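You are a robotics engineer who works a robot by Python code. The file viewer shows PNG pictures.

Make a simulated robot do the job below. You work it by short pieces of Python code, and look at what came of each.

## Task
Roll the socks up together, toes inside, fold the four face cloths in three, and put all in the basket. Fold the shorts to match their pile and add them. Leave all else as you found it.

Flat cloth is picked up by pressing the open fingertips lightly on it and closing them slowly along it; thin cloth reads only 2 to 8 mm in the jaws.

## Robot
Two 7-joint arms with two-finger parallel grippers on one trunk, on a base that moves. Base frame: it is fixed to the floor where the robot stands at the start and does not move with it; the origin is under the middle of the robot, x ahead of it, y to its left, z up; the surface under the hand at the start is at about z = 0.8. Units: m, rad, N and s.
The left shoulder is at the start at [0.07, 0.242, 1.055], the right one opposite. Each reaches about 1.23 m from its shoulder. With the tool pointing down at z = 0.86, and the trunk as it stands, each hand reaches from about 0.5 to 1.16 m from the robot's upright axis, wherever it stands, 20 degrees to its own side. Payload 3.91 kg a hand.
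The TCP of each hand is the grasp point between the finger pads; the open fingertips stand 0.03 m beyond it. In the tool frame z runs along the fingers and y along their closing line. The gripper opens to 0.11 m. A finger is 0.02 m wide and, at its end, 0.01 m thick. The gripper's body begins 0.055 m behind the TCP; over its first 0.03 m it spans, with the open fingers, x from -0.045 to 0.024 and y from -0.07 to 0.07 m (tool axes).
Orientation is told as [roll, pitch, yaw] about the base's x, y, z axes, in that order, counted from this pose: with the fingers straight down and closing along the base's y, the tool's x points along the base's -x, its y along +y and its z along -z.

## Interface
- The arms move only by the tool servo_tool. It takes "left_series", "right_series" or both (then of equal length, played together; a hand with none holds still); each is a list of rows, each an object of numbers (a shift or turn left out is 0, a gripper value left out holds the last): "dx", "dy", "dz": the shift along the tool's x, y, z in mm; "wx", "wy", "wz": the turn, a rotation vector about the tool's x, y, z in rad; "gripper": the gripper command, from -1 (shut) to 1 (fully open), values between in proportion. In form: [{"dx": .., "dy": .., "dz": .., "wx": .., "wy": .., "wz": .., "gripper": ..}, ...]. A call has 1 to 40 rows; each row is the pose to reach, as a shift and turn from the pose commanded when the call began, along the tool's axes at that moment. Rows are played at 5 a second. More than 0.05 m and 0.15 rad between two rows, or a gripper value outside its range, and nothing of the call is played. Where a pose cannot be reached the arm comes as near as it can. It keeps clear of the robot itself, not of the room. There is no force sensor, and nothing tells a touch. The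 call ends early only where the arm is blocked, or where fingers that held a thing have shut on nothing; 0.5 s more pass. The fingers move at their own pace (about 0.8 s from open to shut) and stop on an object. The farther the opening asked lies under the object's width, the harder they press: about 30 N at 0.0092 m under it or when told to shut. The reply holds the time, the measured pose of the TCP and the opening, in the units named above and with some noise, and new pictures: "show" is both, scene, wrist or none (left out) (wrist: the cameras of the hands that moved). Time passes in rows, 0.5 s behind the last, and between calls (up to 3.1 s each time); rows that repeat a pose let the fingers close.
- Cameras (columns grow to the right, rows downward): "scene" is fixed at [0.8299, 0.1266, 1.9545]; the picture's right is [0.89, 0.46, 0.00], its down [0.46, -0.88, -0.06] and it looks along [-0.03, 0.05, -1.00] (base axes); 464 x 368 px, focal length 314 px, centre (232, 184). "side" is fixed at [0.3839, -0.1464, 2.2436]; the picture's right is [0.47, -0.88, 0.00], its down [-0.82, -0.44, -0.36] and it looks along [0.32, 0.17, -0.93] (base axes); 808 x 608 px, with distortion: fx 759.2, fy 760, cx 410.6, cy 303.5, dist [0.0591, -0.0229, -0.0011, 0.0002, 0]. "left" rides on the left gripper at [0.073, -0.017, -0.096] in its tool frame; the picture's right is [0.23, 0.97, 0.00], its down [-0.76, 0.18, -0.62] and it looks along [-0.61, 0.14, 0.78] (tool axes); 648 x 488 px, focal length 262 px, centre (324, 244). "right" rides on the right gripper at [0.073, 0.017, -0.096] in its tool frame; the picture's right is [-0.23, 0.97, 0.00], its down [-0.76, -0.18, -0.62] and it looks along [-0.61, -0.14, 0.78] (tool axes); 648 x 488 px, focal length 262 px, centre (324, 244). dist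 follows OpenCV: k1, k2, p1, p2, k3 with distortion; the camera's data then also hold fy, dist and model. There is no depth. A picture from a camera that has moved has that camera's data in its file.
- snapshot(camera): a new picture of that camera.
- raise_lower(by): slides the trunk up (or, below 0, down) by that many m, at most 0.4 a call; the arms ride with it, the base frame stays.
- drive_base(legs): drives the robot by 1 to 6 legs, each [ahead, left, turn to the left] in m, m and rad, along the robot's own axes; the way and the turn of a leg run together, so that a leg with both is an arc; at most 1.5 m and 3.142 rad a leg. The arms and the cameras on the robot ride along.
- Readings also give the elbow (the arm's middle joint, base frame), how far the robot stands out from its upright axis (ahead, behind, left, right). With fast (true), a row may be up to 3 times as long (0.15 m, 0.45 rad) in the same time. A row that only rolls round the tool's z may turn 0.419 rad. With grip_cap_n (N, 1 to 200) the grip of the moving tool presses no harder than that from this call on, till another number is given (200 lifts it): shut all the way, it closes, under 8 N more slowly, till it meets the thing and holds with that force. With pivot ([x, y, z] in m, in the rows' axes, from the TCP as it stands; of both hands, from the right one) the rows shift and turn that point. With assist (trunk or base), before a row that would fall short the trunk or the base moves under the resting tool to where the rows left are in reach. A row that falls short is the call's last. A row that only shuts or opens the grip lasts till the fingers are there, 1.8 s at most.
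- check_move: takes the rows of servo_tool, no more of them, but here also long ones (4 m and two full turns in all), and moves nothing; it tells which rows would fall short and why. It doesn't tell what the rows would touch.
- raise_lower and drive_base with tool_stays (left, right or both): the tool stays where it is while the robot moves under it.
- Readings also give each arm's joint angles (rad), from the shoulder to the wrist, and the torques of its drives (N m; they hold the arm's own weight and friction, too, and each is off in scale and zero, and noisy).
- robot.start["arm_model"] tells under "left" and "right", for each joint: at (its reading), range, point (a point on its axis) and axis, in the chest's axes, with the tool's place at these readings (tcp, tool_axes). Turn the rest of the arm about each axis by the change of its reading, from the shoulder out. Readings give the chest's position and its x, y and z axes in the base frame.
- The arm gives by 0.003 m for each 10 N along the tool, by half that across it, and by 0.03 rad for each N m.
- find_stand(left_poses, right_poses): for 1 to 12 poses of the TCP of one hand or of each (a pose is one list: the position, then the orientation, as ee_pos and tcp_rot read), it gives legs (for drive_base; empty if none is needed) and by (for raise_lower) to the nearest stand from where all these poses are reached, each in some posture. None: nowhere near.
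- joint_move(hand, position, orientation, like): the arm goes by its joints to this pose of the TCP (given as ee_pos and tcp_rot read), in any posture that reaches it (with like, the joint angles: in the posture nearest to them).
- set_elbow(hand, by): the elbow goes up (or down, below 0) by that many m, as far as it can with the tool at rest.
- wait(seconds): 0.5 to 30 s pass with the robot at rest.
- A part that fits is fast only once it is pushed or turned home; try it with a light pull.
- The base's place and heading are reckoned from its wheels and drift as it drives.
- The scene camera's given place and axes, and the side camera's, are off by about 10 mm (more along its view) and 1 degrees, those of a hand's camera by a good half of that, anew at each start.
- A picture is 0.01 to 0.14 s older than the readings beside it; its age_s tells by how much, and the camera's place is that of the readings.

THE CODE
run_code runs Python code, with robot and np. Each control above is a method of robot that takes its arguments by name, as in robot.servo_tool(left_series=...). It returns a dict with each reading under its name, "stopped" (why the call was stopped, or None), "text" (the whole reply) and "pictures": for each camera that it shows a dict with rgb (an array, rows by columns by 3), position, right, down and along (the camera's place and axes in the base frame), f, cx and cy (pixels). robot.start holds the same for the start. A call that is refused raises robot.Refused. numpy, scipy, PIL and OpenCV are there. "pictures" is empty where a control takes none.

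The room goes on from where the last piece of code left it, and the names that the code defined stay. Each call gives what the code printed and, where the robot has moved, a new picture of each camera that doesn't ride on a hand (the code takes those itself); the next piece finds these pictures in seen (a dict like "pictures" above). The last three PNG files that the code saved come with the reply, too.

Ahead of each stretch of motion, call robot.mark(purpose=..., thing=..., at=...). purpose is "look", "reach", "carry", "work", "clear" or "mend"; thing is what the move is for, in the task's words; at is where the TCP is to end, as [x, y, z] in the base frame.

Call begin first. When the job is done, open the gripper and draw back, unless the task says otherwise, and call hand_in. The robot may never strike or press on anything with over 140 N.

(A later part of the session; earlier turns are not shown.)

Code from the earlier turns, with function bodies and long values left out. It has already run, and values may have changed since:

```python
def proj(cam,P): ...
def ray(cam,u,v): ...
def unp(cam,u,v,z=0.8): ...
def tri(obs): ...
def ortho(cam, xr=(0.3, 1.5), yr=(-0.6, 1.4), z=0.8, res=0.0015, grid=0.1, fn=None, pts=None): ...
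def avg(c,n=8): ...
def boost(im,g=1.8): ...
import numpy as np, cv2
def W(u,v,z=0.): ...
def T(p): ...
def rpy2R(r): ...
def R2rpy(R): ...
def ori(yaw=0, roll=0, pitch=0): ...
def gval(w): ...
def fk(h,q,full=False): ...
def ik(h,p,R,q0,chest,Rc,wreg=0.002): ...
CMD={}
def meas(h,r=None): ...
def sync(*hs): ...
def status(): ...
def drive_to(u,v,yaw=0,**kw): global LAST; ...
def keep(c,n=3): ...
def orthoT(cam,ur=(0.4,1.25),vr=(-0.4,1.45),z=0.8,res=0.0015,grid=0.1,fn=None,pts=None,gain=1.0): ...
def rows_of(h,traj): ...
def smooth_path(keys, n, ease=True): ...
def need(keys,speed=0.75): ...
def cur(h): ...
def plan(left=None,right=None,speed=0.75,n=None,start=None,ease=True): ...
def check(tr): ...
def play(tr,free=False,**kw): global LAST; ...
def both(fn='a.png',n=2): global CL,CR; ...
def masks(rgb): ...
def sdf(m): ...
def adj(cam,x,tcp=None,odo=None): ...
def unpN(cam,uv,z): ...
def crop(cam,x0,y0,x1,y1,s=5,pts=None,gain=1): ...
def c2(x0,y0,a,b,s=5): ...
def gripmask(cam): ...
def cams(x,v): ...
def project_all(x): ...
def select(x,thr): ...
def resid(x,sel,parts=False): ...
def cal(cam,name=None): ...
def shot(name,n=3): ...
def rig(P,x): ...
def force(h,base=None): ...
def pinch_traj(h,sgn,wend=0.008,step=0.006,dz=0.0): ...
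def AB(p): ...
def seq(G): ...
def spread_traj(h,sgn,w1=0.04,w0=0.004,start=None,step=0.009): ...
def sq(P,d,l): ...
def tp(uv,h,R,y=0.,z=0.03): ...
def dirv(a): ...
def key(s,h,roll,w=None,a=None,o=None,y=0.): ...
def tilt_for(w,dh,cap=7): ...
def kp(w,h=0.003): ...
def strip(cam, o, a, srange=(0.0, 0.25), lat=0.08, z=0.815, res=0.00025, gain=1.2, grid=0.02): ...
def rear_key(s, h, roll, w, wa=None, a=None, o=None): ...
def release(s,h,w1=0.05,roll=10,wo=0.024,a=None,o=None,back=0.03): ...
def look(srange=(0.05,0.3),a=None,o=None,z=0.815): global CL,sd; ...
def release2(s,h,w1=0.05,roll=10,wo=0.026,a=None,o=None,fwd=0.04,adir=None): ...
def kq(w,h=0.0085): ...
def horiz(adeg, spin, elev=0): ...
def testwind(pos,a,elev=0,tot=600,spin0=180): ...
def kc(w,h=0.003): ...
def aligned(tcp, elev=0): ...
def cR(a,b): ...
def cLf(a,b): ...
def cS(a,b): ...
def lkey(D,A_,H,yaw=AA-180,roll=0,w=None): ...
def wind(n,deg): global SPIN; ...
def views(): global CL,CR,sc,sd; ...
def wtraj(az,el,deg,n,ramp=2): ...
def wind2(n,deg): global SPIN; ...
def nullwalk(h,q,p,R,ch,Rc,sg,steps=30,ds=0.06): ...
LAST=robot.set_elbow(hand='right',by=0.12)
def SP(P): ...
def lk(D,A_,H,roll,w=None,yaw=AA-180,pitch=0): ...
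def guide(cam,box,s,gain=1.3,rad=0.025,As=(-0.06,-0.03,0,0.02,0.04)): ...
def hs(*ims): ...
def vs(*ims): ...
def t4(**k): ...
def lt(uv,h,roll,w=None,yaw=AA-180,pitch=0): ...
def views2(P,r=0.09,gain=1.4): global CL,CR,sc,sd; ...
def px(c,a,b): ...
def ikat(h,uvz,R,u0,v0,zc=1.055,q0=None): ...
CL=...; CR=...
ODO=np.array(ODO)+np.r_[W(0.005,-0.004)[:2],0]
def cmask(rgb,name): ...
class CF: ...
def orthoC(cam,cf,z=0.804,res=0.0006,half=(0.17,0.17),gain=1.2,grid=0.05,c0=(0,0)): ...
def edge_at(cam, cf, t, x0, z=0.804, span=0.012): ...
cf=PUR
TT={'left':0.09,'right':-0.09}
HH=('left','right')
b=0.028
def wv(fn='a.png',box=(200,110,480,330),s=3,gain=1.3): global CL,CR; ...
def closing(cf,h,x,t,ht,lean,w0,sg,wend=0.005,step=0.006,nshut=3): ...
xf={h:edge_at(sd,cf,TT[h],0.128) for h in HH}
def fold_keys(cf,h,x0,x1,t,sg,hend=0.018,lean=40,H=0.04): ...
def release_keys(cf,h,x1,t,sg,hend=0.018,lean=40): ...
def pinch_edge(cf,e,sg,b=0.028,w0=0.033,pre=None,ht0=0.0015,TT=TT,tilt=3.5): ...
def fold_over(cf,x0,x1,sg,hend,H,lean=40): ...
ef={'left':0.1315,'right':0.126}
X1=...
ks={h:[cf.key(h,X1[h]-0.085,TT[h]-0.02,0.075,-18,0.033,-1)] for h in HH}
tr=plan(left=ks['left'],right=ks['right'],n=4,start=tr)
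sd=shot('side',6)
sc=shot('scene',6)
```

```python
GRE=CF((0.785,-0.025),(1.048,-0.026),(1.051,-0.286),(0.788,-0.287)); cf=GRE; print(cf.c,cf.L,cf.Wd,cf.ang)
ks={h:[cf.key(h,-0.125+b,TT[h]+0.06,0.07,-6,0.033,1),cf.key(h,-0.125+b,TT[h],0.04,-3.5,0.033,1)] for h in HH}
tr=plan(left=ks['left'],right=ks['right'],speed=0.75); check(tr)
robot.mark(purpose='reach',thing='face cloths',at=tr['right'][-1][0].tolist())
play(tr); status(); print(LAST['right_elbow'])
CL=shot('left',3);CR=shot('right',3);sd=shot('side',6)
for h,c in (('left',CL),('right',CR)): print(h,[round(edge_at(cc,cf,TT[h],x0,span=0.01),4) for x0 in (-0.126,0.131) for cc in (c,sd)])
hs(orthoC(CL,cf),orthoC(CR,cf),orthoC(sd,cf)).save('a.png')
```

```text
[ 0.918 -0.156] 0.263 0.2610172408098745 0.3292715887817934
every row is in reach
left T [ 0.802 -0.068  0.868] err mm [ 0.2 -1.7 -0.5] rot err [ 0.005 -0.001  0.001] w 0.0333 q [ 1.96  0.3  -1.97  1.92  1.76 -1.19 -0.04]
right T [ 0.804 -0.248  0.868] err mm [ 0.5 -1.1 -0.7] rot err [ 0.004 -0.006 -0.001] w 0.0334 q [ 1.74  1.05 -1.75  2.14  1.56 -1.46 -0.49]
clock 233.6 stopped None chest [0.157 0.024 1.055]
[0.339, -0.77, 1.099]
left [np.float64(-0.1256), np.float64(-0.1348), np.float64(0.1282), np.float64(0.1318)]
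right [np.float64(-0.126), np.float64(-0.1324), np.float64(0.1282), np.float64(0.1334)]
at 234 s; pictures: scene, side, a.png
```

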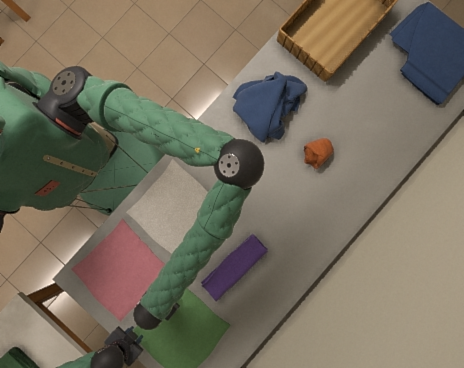

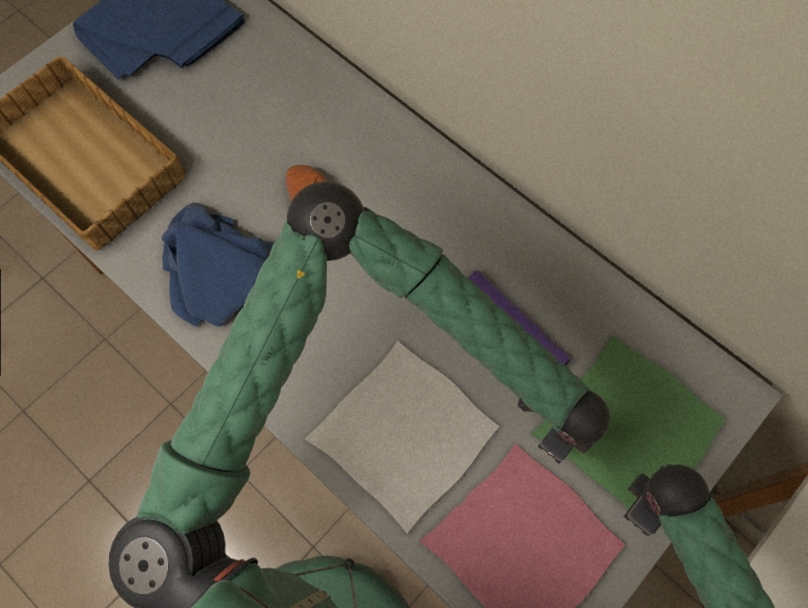

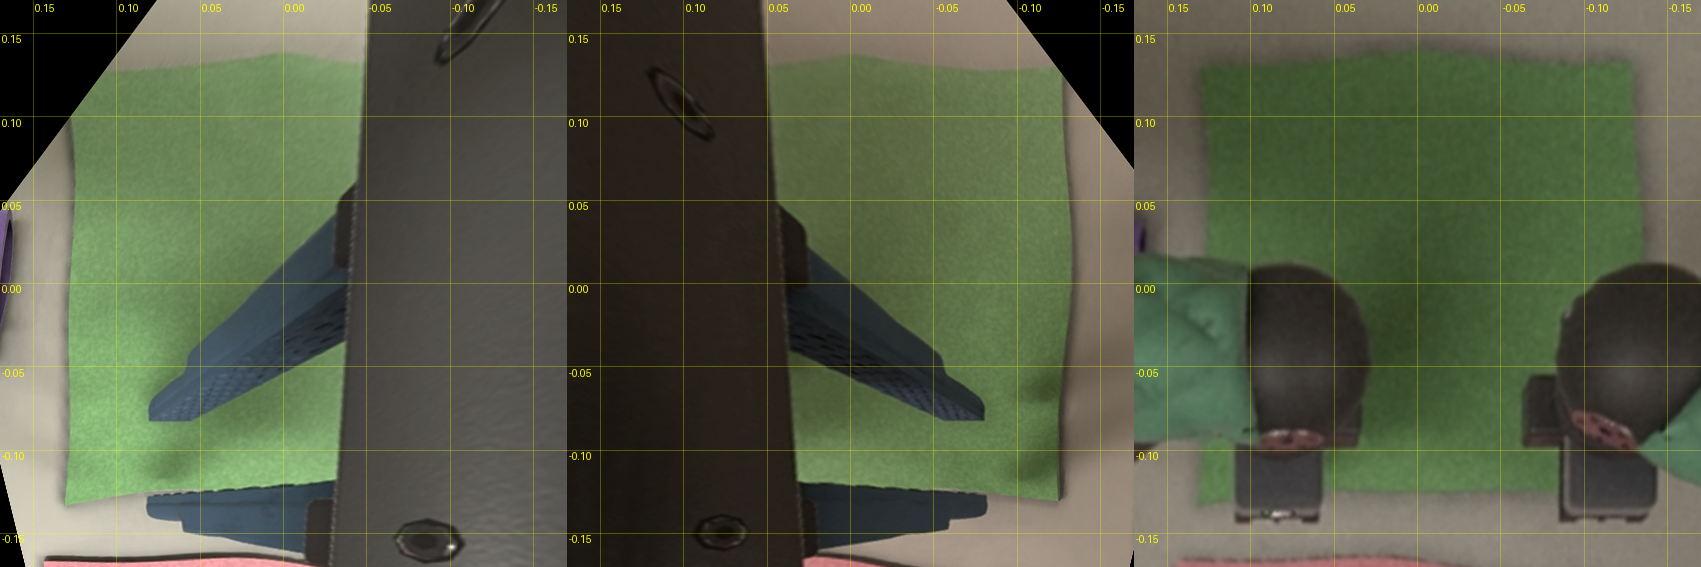

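```python
def first_fold(cf,e,Lh,xf0=0.13,camfar='side'):
    global X1,xf,sd,CL,CR,sc
    if not pinch_edge(cf,e,1): wv(); return False
    cam=shot(camfar,6); xf={h:edge_at(cam,cf,TT[h],xf0-0.004,span=0.009) for h in HH}
    X1={};x0={}
    for h in HH:
        xn=xf[h]-Lh[h]; x0[h]=e[h]+b; stored=x0[h]-0.002-xn; tgt=xn+2*(Lh[h]/3-0.005); X1[h]=tgt-stored+0.002
        print(h,'xf %.4f xn %.4f stored %.4f target %.4f'%(xf[h],xn,stored,tgt))
    if not fold_over(cf,x0,X1,1,0.018,0.04): wv(); return False
    tr={h:release_keys(cf,h,X1[h],TT[h],1) for h in HH}
    ks={h:[cf.key(h,X1[h]+0.085,TT[h],0.04,20,0.033,1),cf.key(h,xf[h]-b,TT[h],0.04,3.5,0.033,-1)] for h in HH}
    tr=plan(left=ks['left'],right=ks['right'],n=6,start=tr)
    robot.mark(purpose='reach',thing='face cloths',at=tr['right'][-1][0].tolist())
    ok=play(tr); wv(box=(100,60,480,330),s=2); sd=shot('side',6); sc=shot('scene',6)
    hs(orthoC(sd if camfar=='side' else sc,cf,gain=1.3),orthoC(CL,cf,gain=1.0),orthoC(CR,cf,gain=1.1)).save('b.png'); return ok
first_fold(cf,{'left':-0.1258,'right':-0.126},{'left':0.1318+0.1258,'right':0.1334+0.126}); status()
```

```text
pinch [0.0043, 0.0043] [np.float64(1.7), np.float64(1.4)] [1.217, 1.087]
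left xf 0.1242 xn -0.1334 stored 0.0336 target 0.0283
right xf 0.1266 xn -0.1328 stored 0.0328 target 0.0301
fold [0.0042, 0.0041] [1.101, 1.095]
left T [ 1.031 -0.066  0.869] err mm [-0.7 -0.1  0.2] rot err [ 0.003 -0.003 -0.   ] w 0.0326 q [ 1.81  0.18 -1.93  1.28  1.93 -1.37 -0.56]
right T [ 1.035 -0.246  0.869] err mm [-0.7 -0.5  0.5] rot err [ 0.004 -0.001  0.003] w 0.0334 q [ 1.8   0.72 -1.9   1.48  1.79 -1.45 -0.86]
clock 243.7 stopped None chest [0.159 0.025 1.055]
at 244 s; pictures: scene, side, a.png, b.png
```

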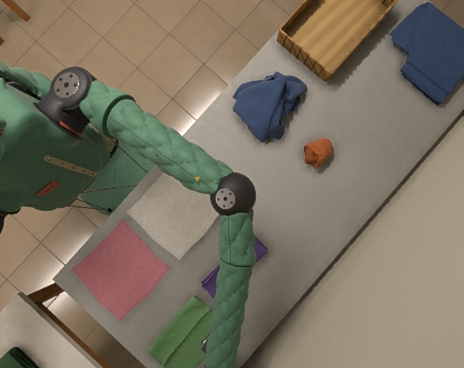

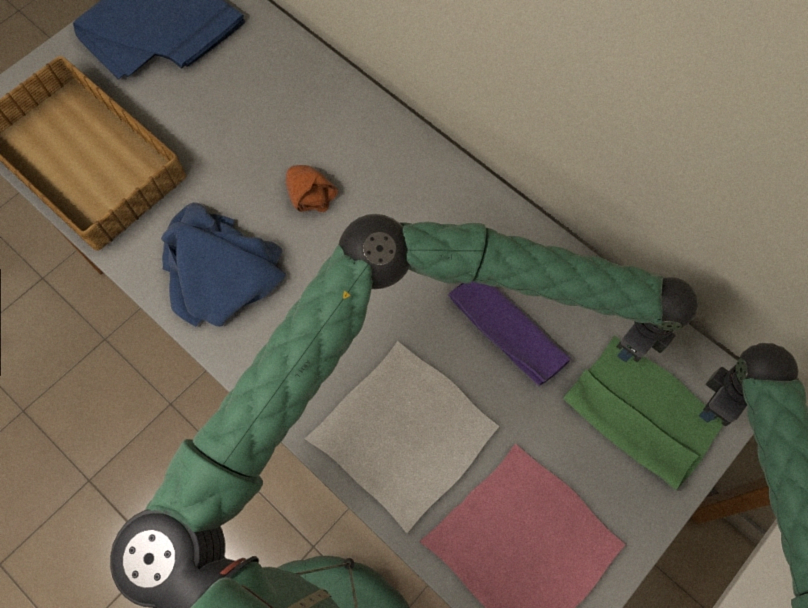

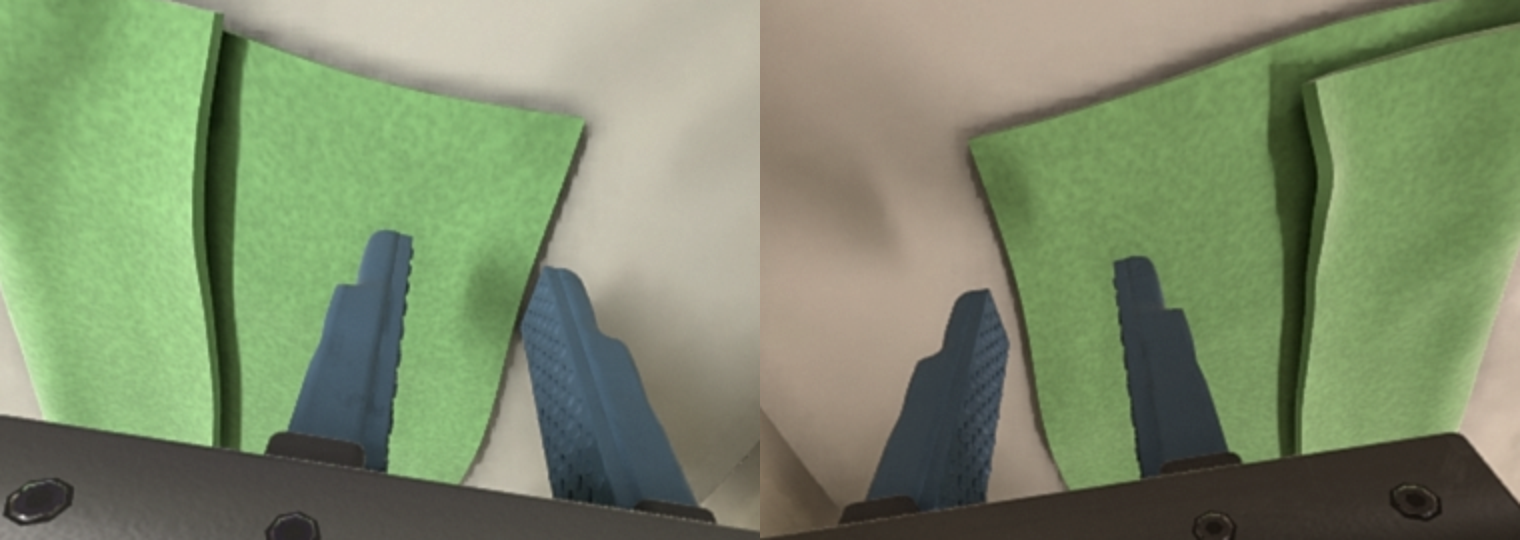

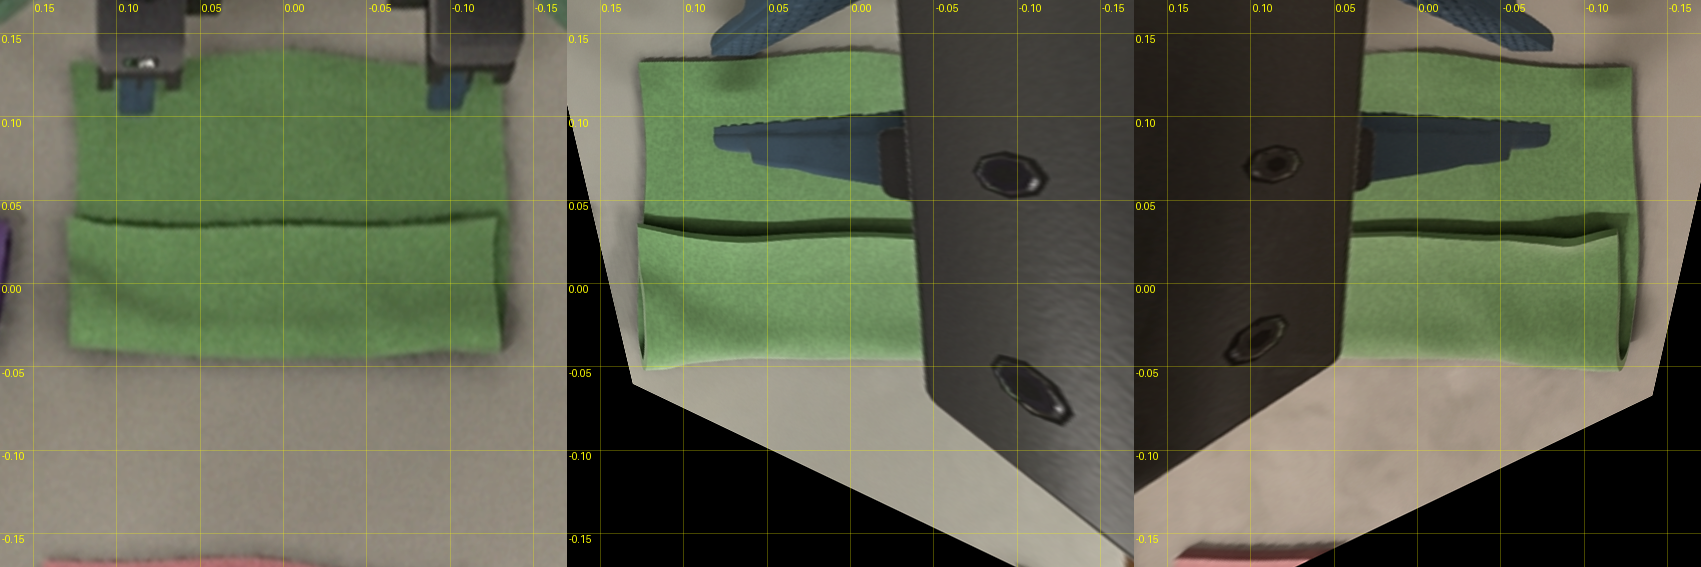

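```python
def second_fold(cf,ef,X1,out):
    if not pinch_edge(cf,ef,-1): wv(); return False
    x0={h:ef[h]-b for h in HH}
    if not fold_over(cf,x0,X1,-1,0.026,0.047): wv(); return False
    tr={h:release_keys(cf,h,X1[h],TT[h],-1,hend=0.028) for h in HH}
    ks={h:[cf.key(h,X1[h]-0.08,TT[h],0.07,-18,0.033,-1)]+out[h] for h in HH}
    tr=plan(left=ks['left'],right=ks['right'],start=tr,speed=0.75)
    robot.mark(purpose='clear',thing='face cloths',at=tr['right'][-1][0].tolist())
    return play(tr)
out={'left':[(W(0.74,-0.055,0.92),ori(-94),0.033)],'right':[(W(0.73,-0.235,0.92),ori(86),0.033)]}
second_fold(cf,{'left':0.133,'right':0.1305},{'left':-0.011,'right':-0.011},out); status()
wv(box=(240,30,640,330),s=2); sd=shot('side',6); sc=shot('scene',6)
hs(orthoC(sd,cf,z=0.815,gain=1.4),orthoC(sc,cf,z=0.815,gain=1.3)).save('b.png')
```

```text
pinch [0.0041, 0.004] [np.float64(2.1), np.float64(1.8)] [1.151, 1.126]
fold [0.0039, 0.0039] [1.271, 1.115]
left T [ 0.74  -0.056  0.92 ] err mm [-0.3 -0.8  0. ] rot err [ 0.005 -0.002  0.   ] w 0.0329 q [ 2.04  0.34 -1.93  2.04  1.89 -1.22 -0.08]
right T [ 0.73  -0.237  0.92 ] err mm [ 0.3 -1.6 -0.1] rot err [ 0.001 -0.003  0.002] w 0.0335 q [ 2.    1.07 -1.92  2.27  1.73 -1.46 -0.35]
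clock 252.5 stopped None chest [0.156 0.024 1.055]
at 252 s; pictures: scene, side, a.png, b.png
```

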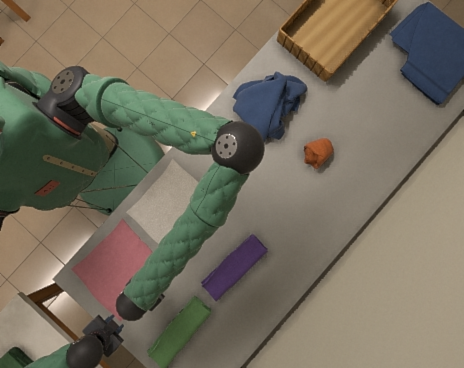

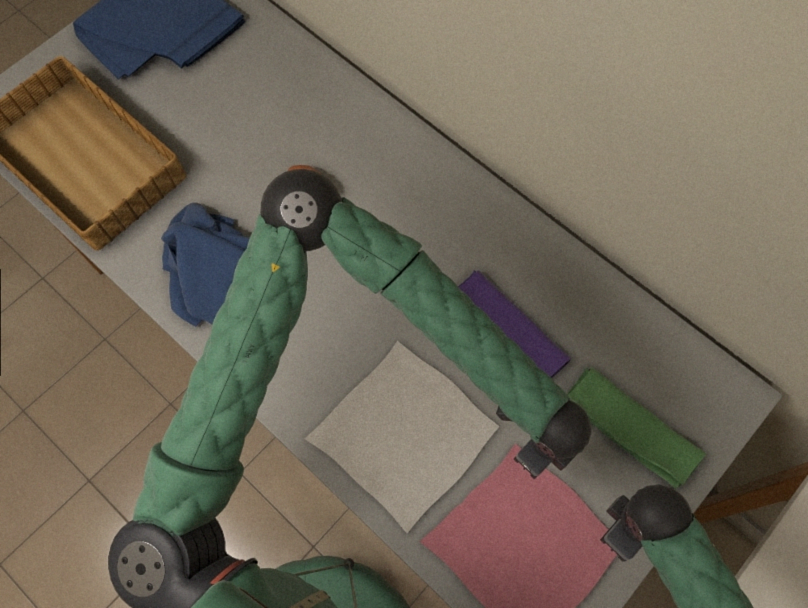

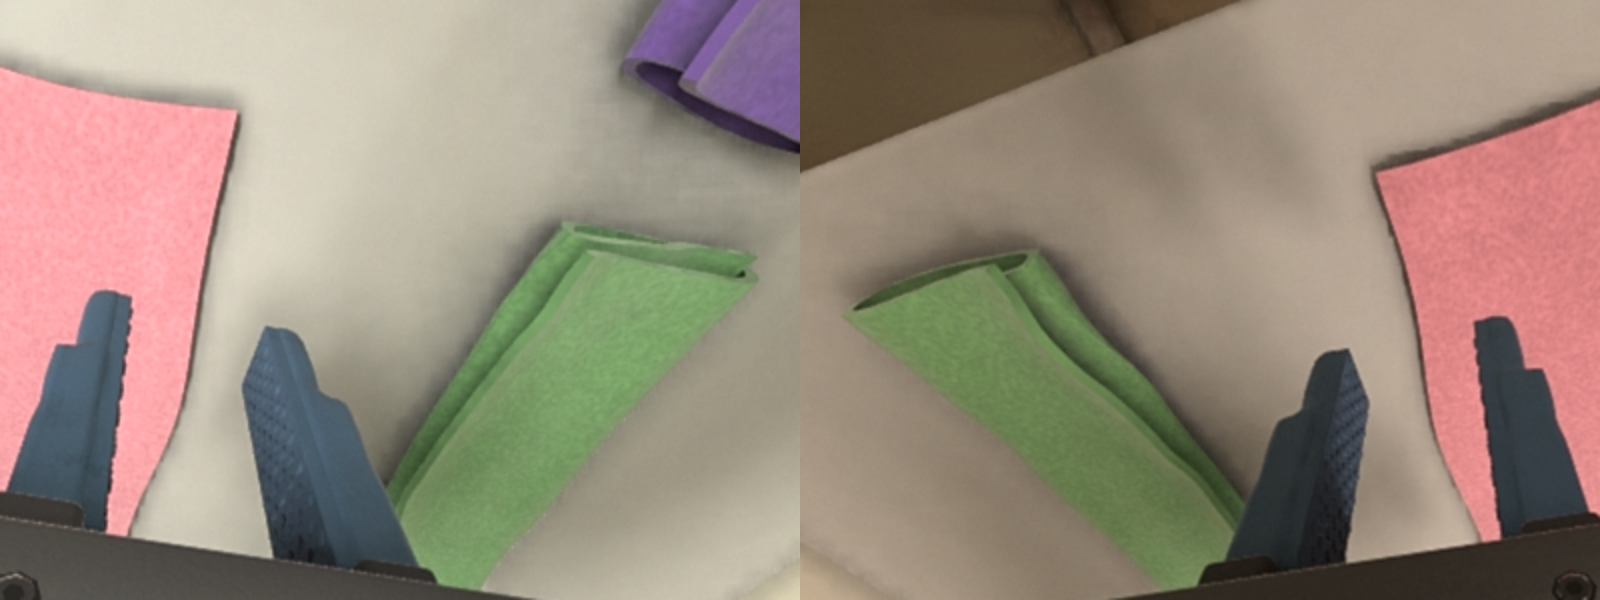

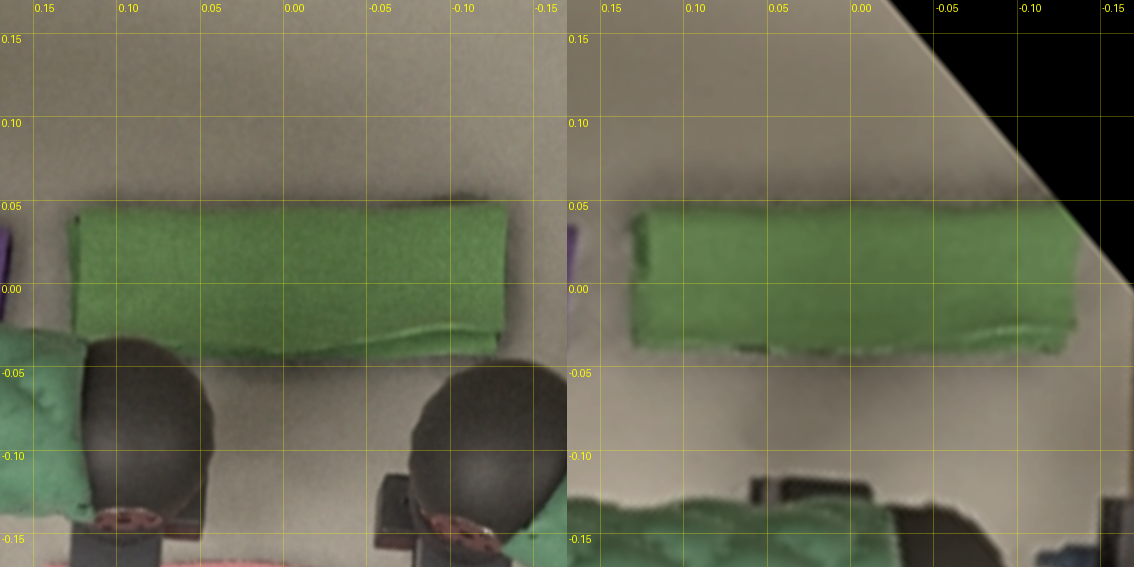

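```python
robot.mark(purpose='reach',thing='face cloths',at=W(0.51,-0.23,0.92).tolist())
drive_to(-0.075,0.025); status(); print(LAST['robot x, y, heading'],LAST['stands out'])
CR=shot('right',3);CL=shot('left',3);sd=shot('side',6);sc=shot('scene',6)
ur,vr=(0.42,0.85),(-0.35,0.1)
ims=[orthoT(c,ur,vr,z=0.804,res=0.0008,grid=0.05,gain=1.1) for c in (CL,CR,sc)]
hs(*ims).save('a.png')
```

```text
left T [ 0.52  -0.06   0.919] err mm [0. 0. 0.] rot err [0. 0. 0.] w 0.0329 q [ 2.04  0.34 -1.93  2.04  1.89 -1.22 -0.08]
right T [ 0.509 -0.241  0.919] err mm [0. 0. 0.] rot err [0. 0. 0.] w 0.0335 q [ 1.99  1.07 -1.92  2.27  1.73 -1.46 -0.35]
clock 254.8 stopped None chest [-0.063  0.026  1.055]
[-0.0623, 0.0447, -0.25] [0.66, 0.27, 0.47, 0.79]
at 255 s; pictures: scene, side, a.png
```

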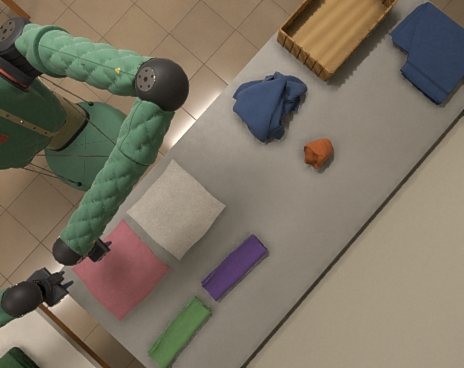

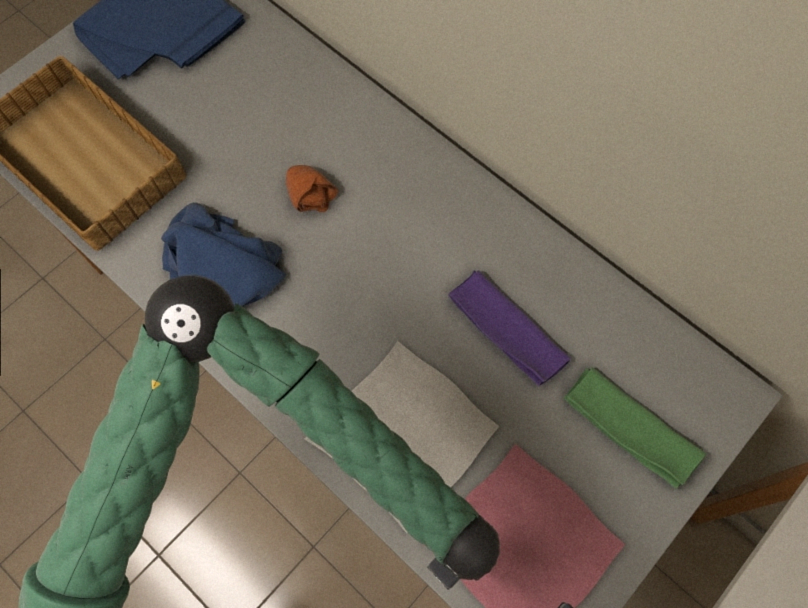

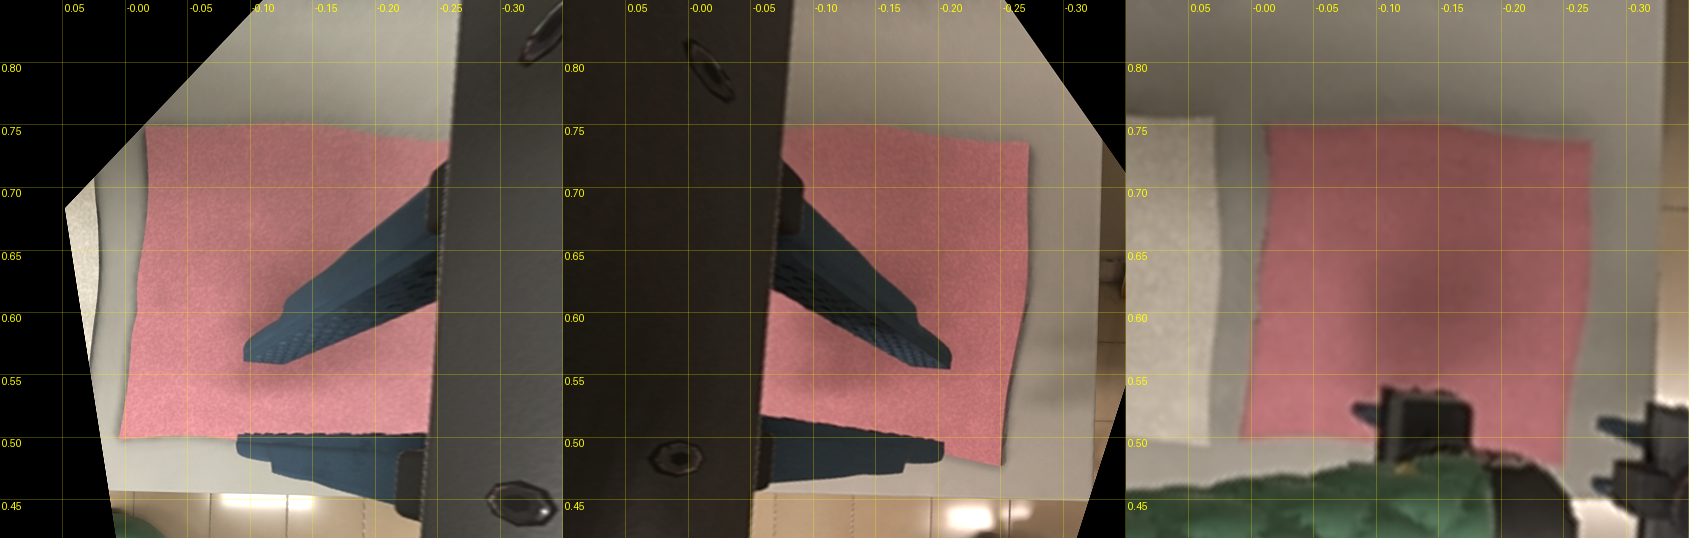

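```python
ODO=np.array(ODO)+np.r_[W(0.0,0.002)[:2],0]
PNK=CF((0.499,0.005),(0.749,-0.016),(0.736,-0.272),(0.477,-0.251)); cf=PNK; print(cf.c,cf.L,cf.Wd,cf.ang)
sd=shot('side',6);sc=shot('scene',6)
for h,c in (('left',CL),('right',CR)): print(h,[round(edge_at(cc,cf,TT[h],x0,span=0.01),4) for x0 in (-0.124,0.128) for cc in (c,sd,sc)])
hs(orthoC(CL,cf,gain=1),orthoC(CR,cf,gain=1),orthoC(sd,cf)).save('a.png')
```

```text
[ 0.615 -0.134] 0.2553649349460493 0.25659744737623563 -4.313839784396997
left [np.float64(-0.1208), np.float64(-0.1272), np.float64(-0.1216), np.float64(0.1272), np.float64(0.1284), np.float64(0.128)]
right [np.float64(-0.124), np.float64(-0.134), np.float64(-0.1316), np.float64(0.1296), np.float64(0.1312), np.float64(0.1308)]
at 255 s; pictures: a.png
```

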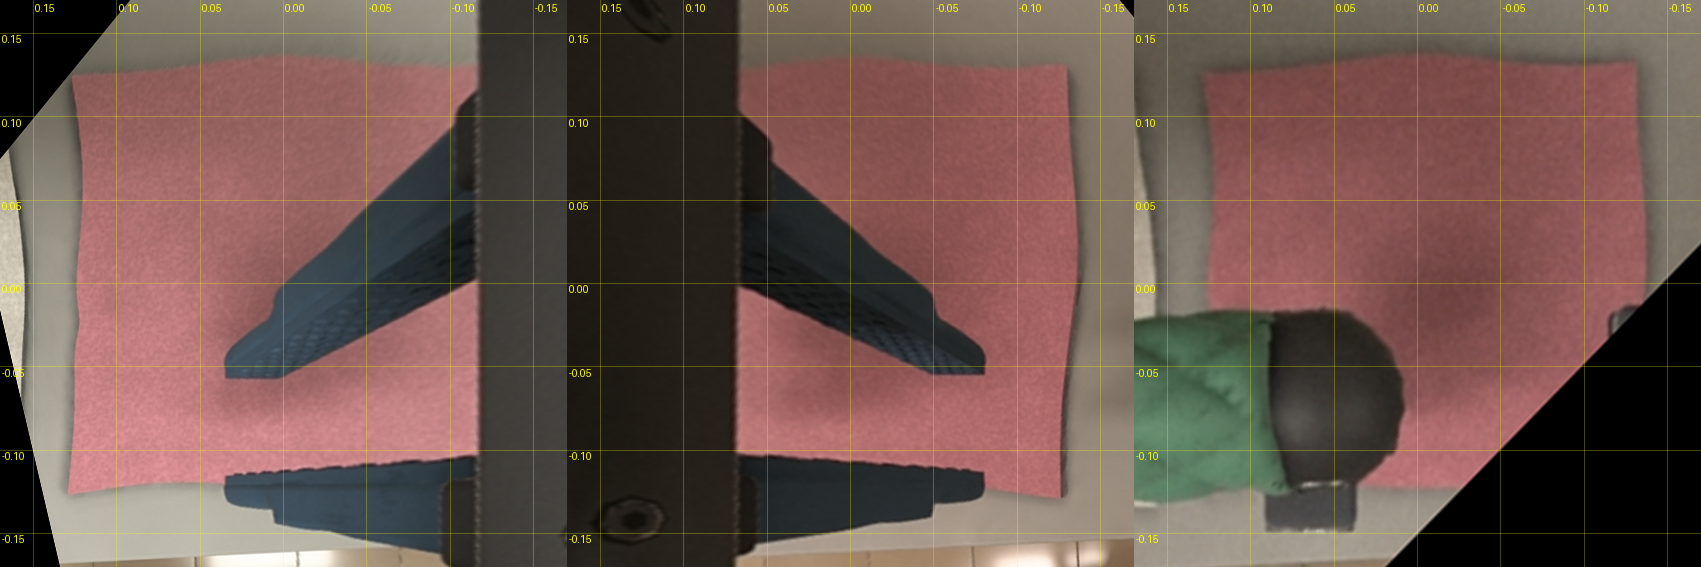

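```python
check({h:[cf.key(h,-0.095,TT[h],0.002,-3.5,0.033,1),cf.key(h,0,TT[h],0.018,40,0.033,1),cf.key(h,0.1,TT[h],0.002,3.5,0.033,-1),cf.key(h,-0.06,TT[h],0.03,-38,0.033,-1)] for h in HH})
first_fold(cf,{'left':-0.121,'right':-0.124},{'left':0.1284+0.121,'right':0.1312+0.124}); status()
```

```text
every row is in reach
pinch [0.0042, 0.0041] [np.float64(1.8), np.float64(1.5)] [1.24, 1.132]
left xf 0.1278 xn -0.1216 stored 0.0266 target 0.0347
right xf 0.1262 xn -0.1290 stored 0.0310 target 0.0311
fold [0.0042, 0.004] [1.128, 1.12]
left T [ 0.74  -0.052  0.87 ] err mm [-0.2  0.2  0.8] rot err [ 0.002 -0.001  0.002] w 0.0332 q [ 1.88  0.26 -1.98  1.52  1.94 -1.3  -0.5 ]
right T [ 0.724 -0.231  0.869] err mm [-0.9  0.7  0.5] rot err [ 0.004 -0.001  0.002] w 0.0331 q [ 1.85  0.8  -1.93  1.74  1.78 -1.42 -0.63]
clock 264.0 stopped None chest [-0.061  0.026  1.055]
at 264 s; pictures: scene, side, a.png, b.png
```

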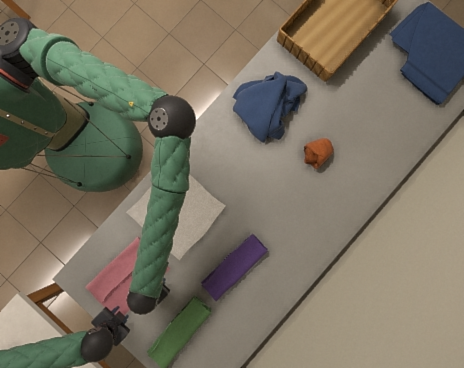

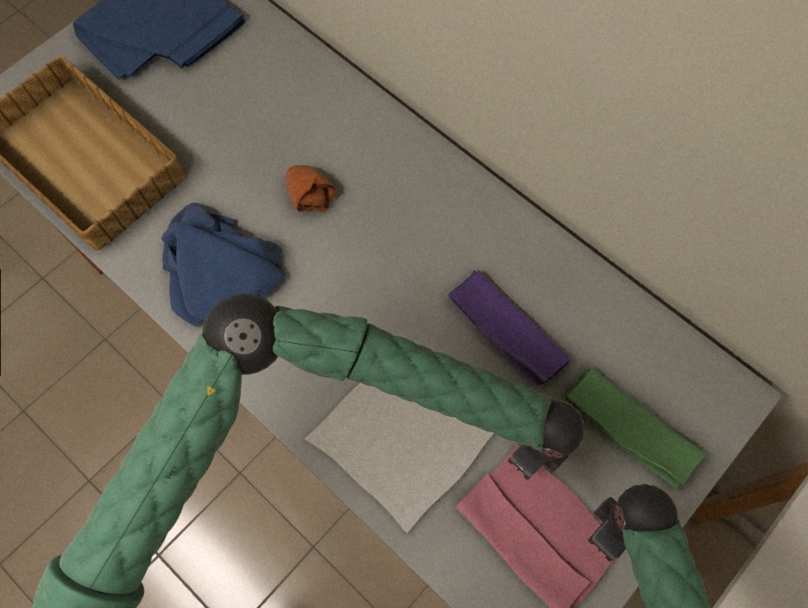

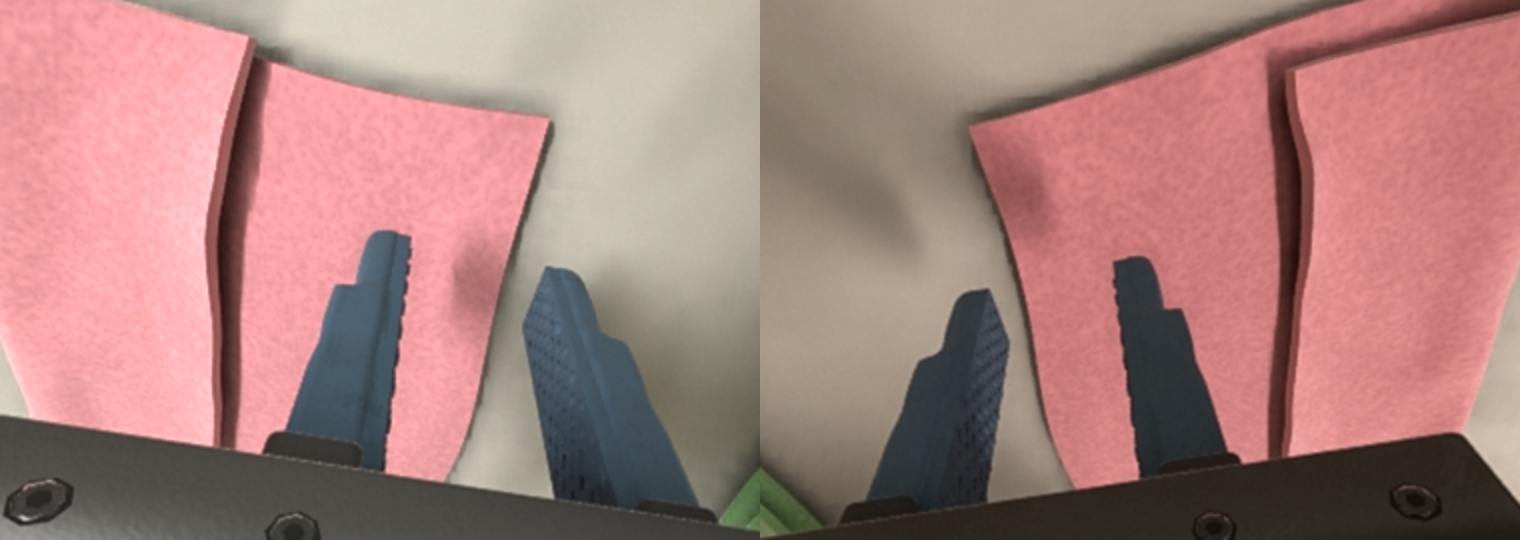

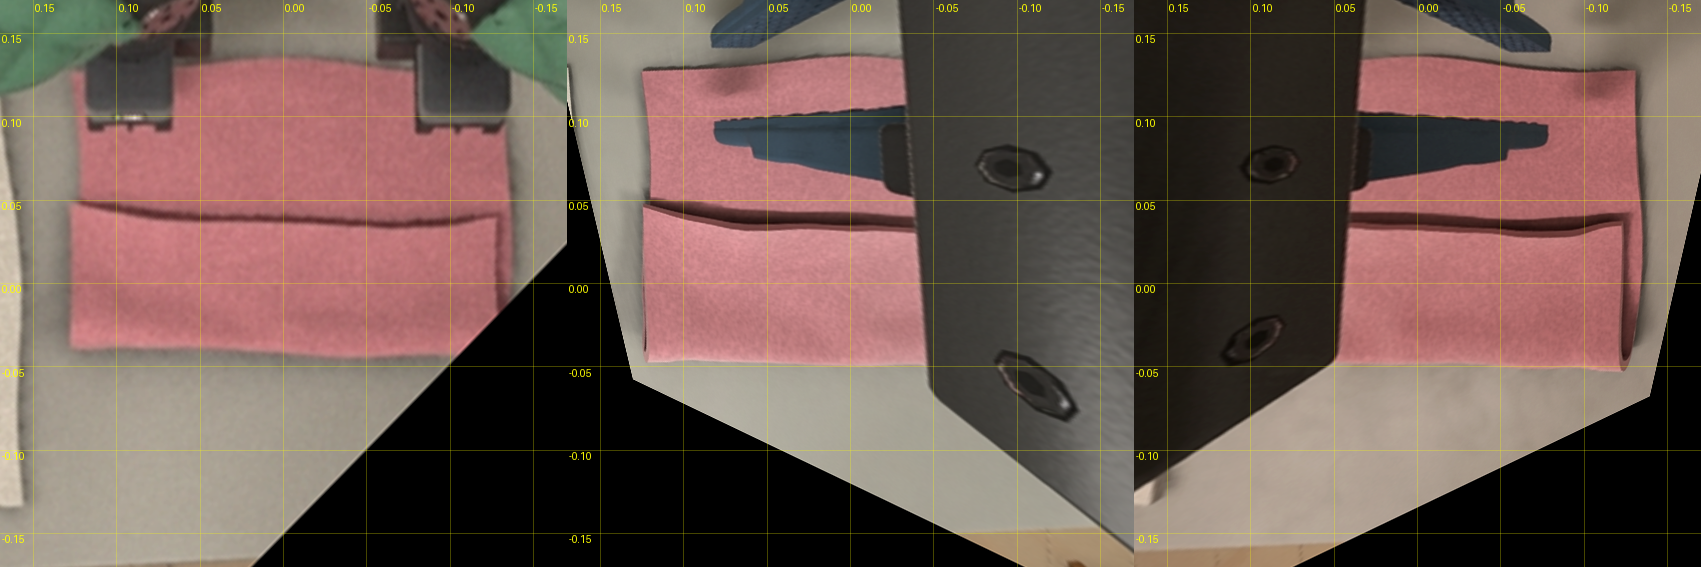

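```python
WHT=CF((0.496,0.291),(0.756,0.286),(0.756,0.031),(0.494,0.031))
out={h:[WHT.key(h,-0.125+b,TT[h]-0.05,0.07,-6,0.033,1),WHT.key(h,-0.125+b,TT[h],0.04,-3.5,0.033,1)] for h in HH}
second_fold(cf,{'left':0.128,'right':0.1275},{'left':-0.008,'right':-0.012},out); status()
CL=shot('left',3);CR=shot('right',3);sd=shot('side',6); sc=shot('scene',6)
hs(orthoC(sd,cf,z=0.815,gain=1.2),orthoC(sc,cf,z=0.815,gain=1.2)).save('b.png')
cf=WHT; print(cf.c,cf.L,cf.Wd,cf.ang)
for h,c in (('left',CL),('right',CR)): print(h,[round(edge_at(cc,cf,TT[h],x0,span=0.01),4) for x0 in (-0.124,0.13) for cc in (c,sd,sc)])
hs(orthoC(CL,cf,gain=0.9),orthoC(CR,cf,gain=1),orthoC(sd,cf)).save('a.png')
```

```text
pinch [0.0042, 0.0043] [np.float64(2.1), np.float64(1.8)] [1.184, 1.139]
fold [0.004, 0.0042] [1.28, 1.128]
left T [0.511 0.251 0.869] err mm [0.5 0.9 0.1] rot err [-0.006 -0.003 -0.001] w 0.0326 q [ 2.12  0.95 -2.18  2.31  1.63 -1.23 -0.31]
right T [0.509 0.071 0.869] err mm [-0.2  0.8  0.2] rot err [-0.002  0.001 -0.004] w 0.0333 q [ 1.86  0.44 -1.85  2.13  1.65 -1.31  0.09]
clock 273.8 stopped None chest [-0.063  0.03   1.055]
[0.625 0.16 ] 0.26101197290545886 0.2575019417402517 -0.3856500641868621
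left [np.float64(-0.1244), np.float64(-0.128), np.float64(-0.1324), np.float64(0.1324), np.float64(0.1316), np.float64(0.1316)]
right [np.float64(-0.1244), np.float64(-0.1264), np.float64(-0.1324), np.float64(0.1292), np.float64(0.1304), np.float64(0.1304)]
at 274 s; pictures: scene, side, b.png, a.png
```

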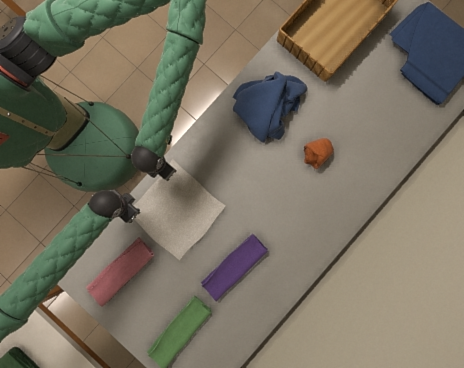

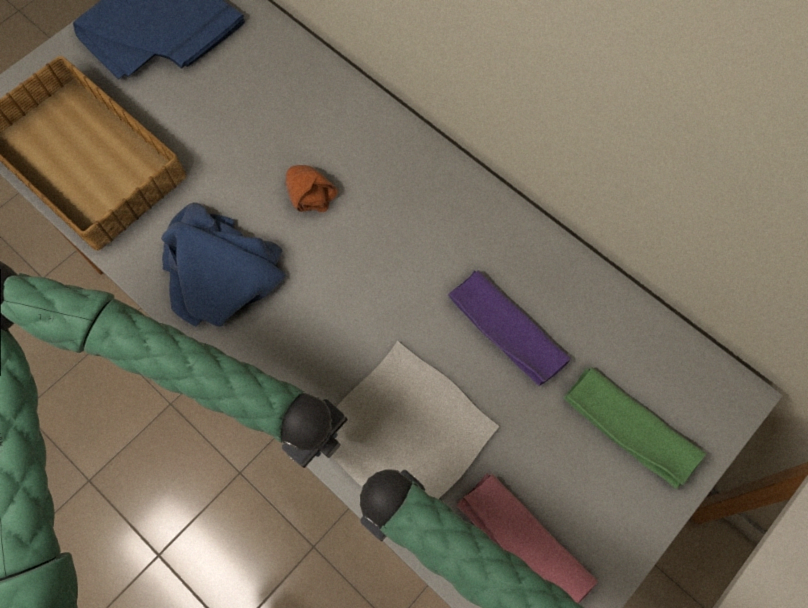

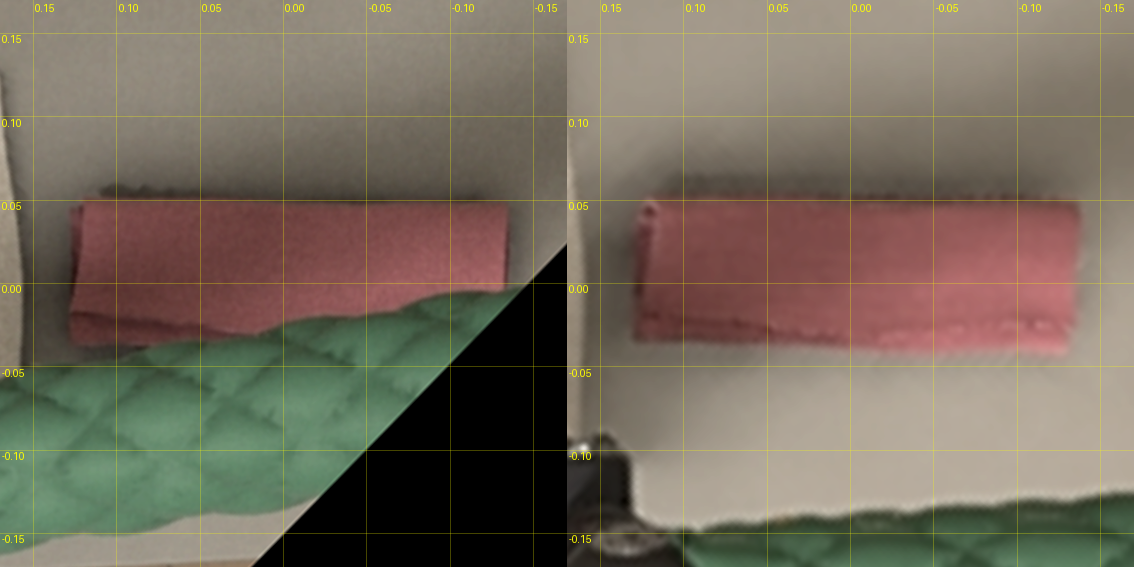

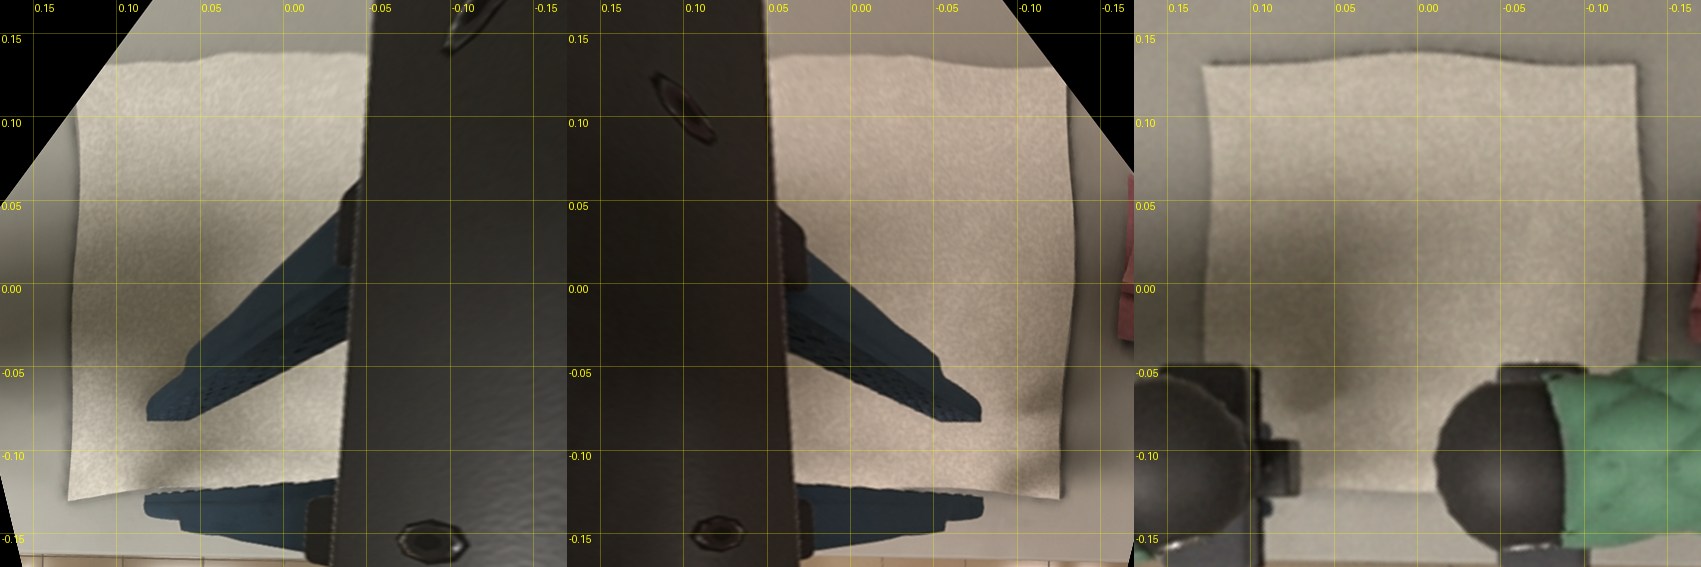

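```python
def first_fold(cf,e,Lh,xf0=0.13,camfar='side',short=0.005):
    global X1,xf,sd,CL,CR,sc
    if not pinch_edge(cf,e,1): wv(); return False
    cam=shot(camfar,6); xf={h:edge_at(cam,cf,TT[h],xf0-0.004,span=0.009) for h in HH}
    X1={};x0={}
    for h in HH:
        xn=xf[h]-Lh[h]; x0[h]=e[h]+b; stored=x0[h]-0.002-xn; tgt=xn+2*(Lh[h]/3-short); X1[h]=tgt-stored+0.002
        print(h,'xf %.4f xn %.4f stored %.4f target %.4f'%(xf[h],xn,stored,tgt))
    if not fold_over(cf,x0,X1,1,0.018,0.04): wv(); return False
    tr={h:release_keys(cf,h,X1[h],TT[h],1) for h in HH}
    ks={h:[cf.key(h,X1[h]+0.085,TT[h],0.04,20,0.033,1),cf.key(h,xf[h]-b,TT[h],0.04,3.5,0.033,-1)] for h in HH}
    tr=plan(left=ks['left'],right=ks['right'],n=6,start=tr)
    robot.mark(purpose='reach',thing='face cloths',at=tr['right'][-1][0].tolist())
    ok=play(tr); wv(box=(100,60,480,330),s=2,gain=1); sd=shot('side',6); sc=shot('scene',6)
    hs(orthoC(sd if camfar=='side' else sc,cf,gain=1.2),orthoC(CL,cf,gain=0.9),orthoC(CR,cf,gain=1.0)).save('b.png'); return ok
first_fold(cf,{'left':-0.1244,'right':-0.1244},{'left':0.1316+0.1244,'right':0.1304+0.1244},short=0.007); status()
```

```text
pinch [0.0042, 0.0041] [np.float64(1.7), np.float64(1.6)] [1.181, 1.168]
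left xf 0.1246 xn -0.1314 stored 0.0330 target 0.0253
right xf 0.1242 xn -0.1306 stored 0.0322 target 0.0253
fold [0.0041, 0.004] [1.162, 1.087]
left T [0.74  0.25  0.869] err mm [-0.9  0.6  0.1] rot err [-0.004  0.003  0.001] w 0.0331 q [ 1.95  0.72 -2.08  1.7   1.87 -1.32 -0.7 ]
right T [0.739 0.07  0.87 ] err mm [-0.3  1.3  0.9] rot err [ 0.001 -0.003  0.007] w 0.0329 q [ 1.77  0.34 -1.83  1.55  1.82 -1.41 -0.42]
clock 282.3 stopped None chest [-0.06   0.03   1.054]
at 282 s; pictures: scene, side, a.png, b.png
```

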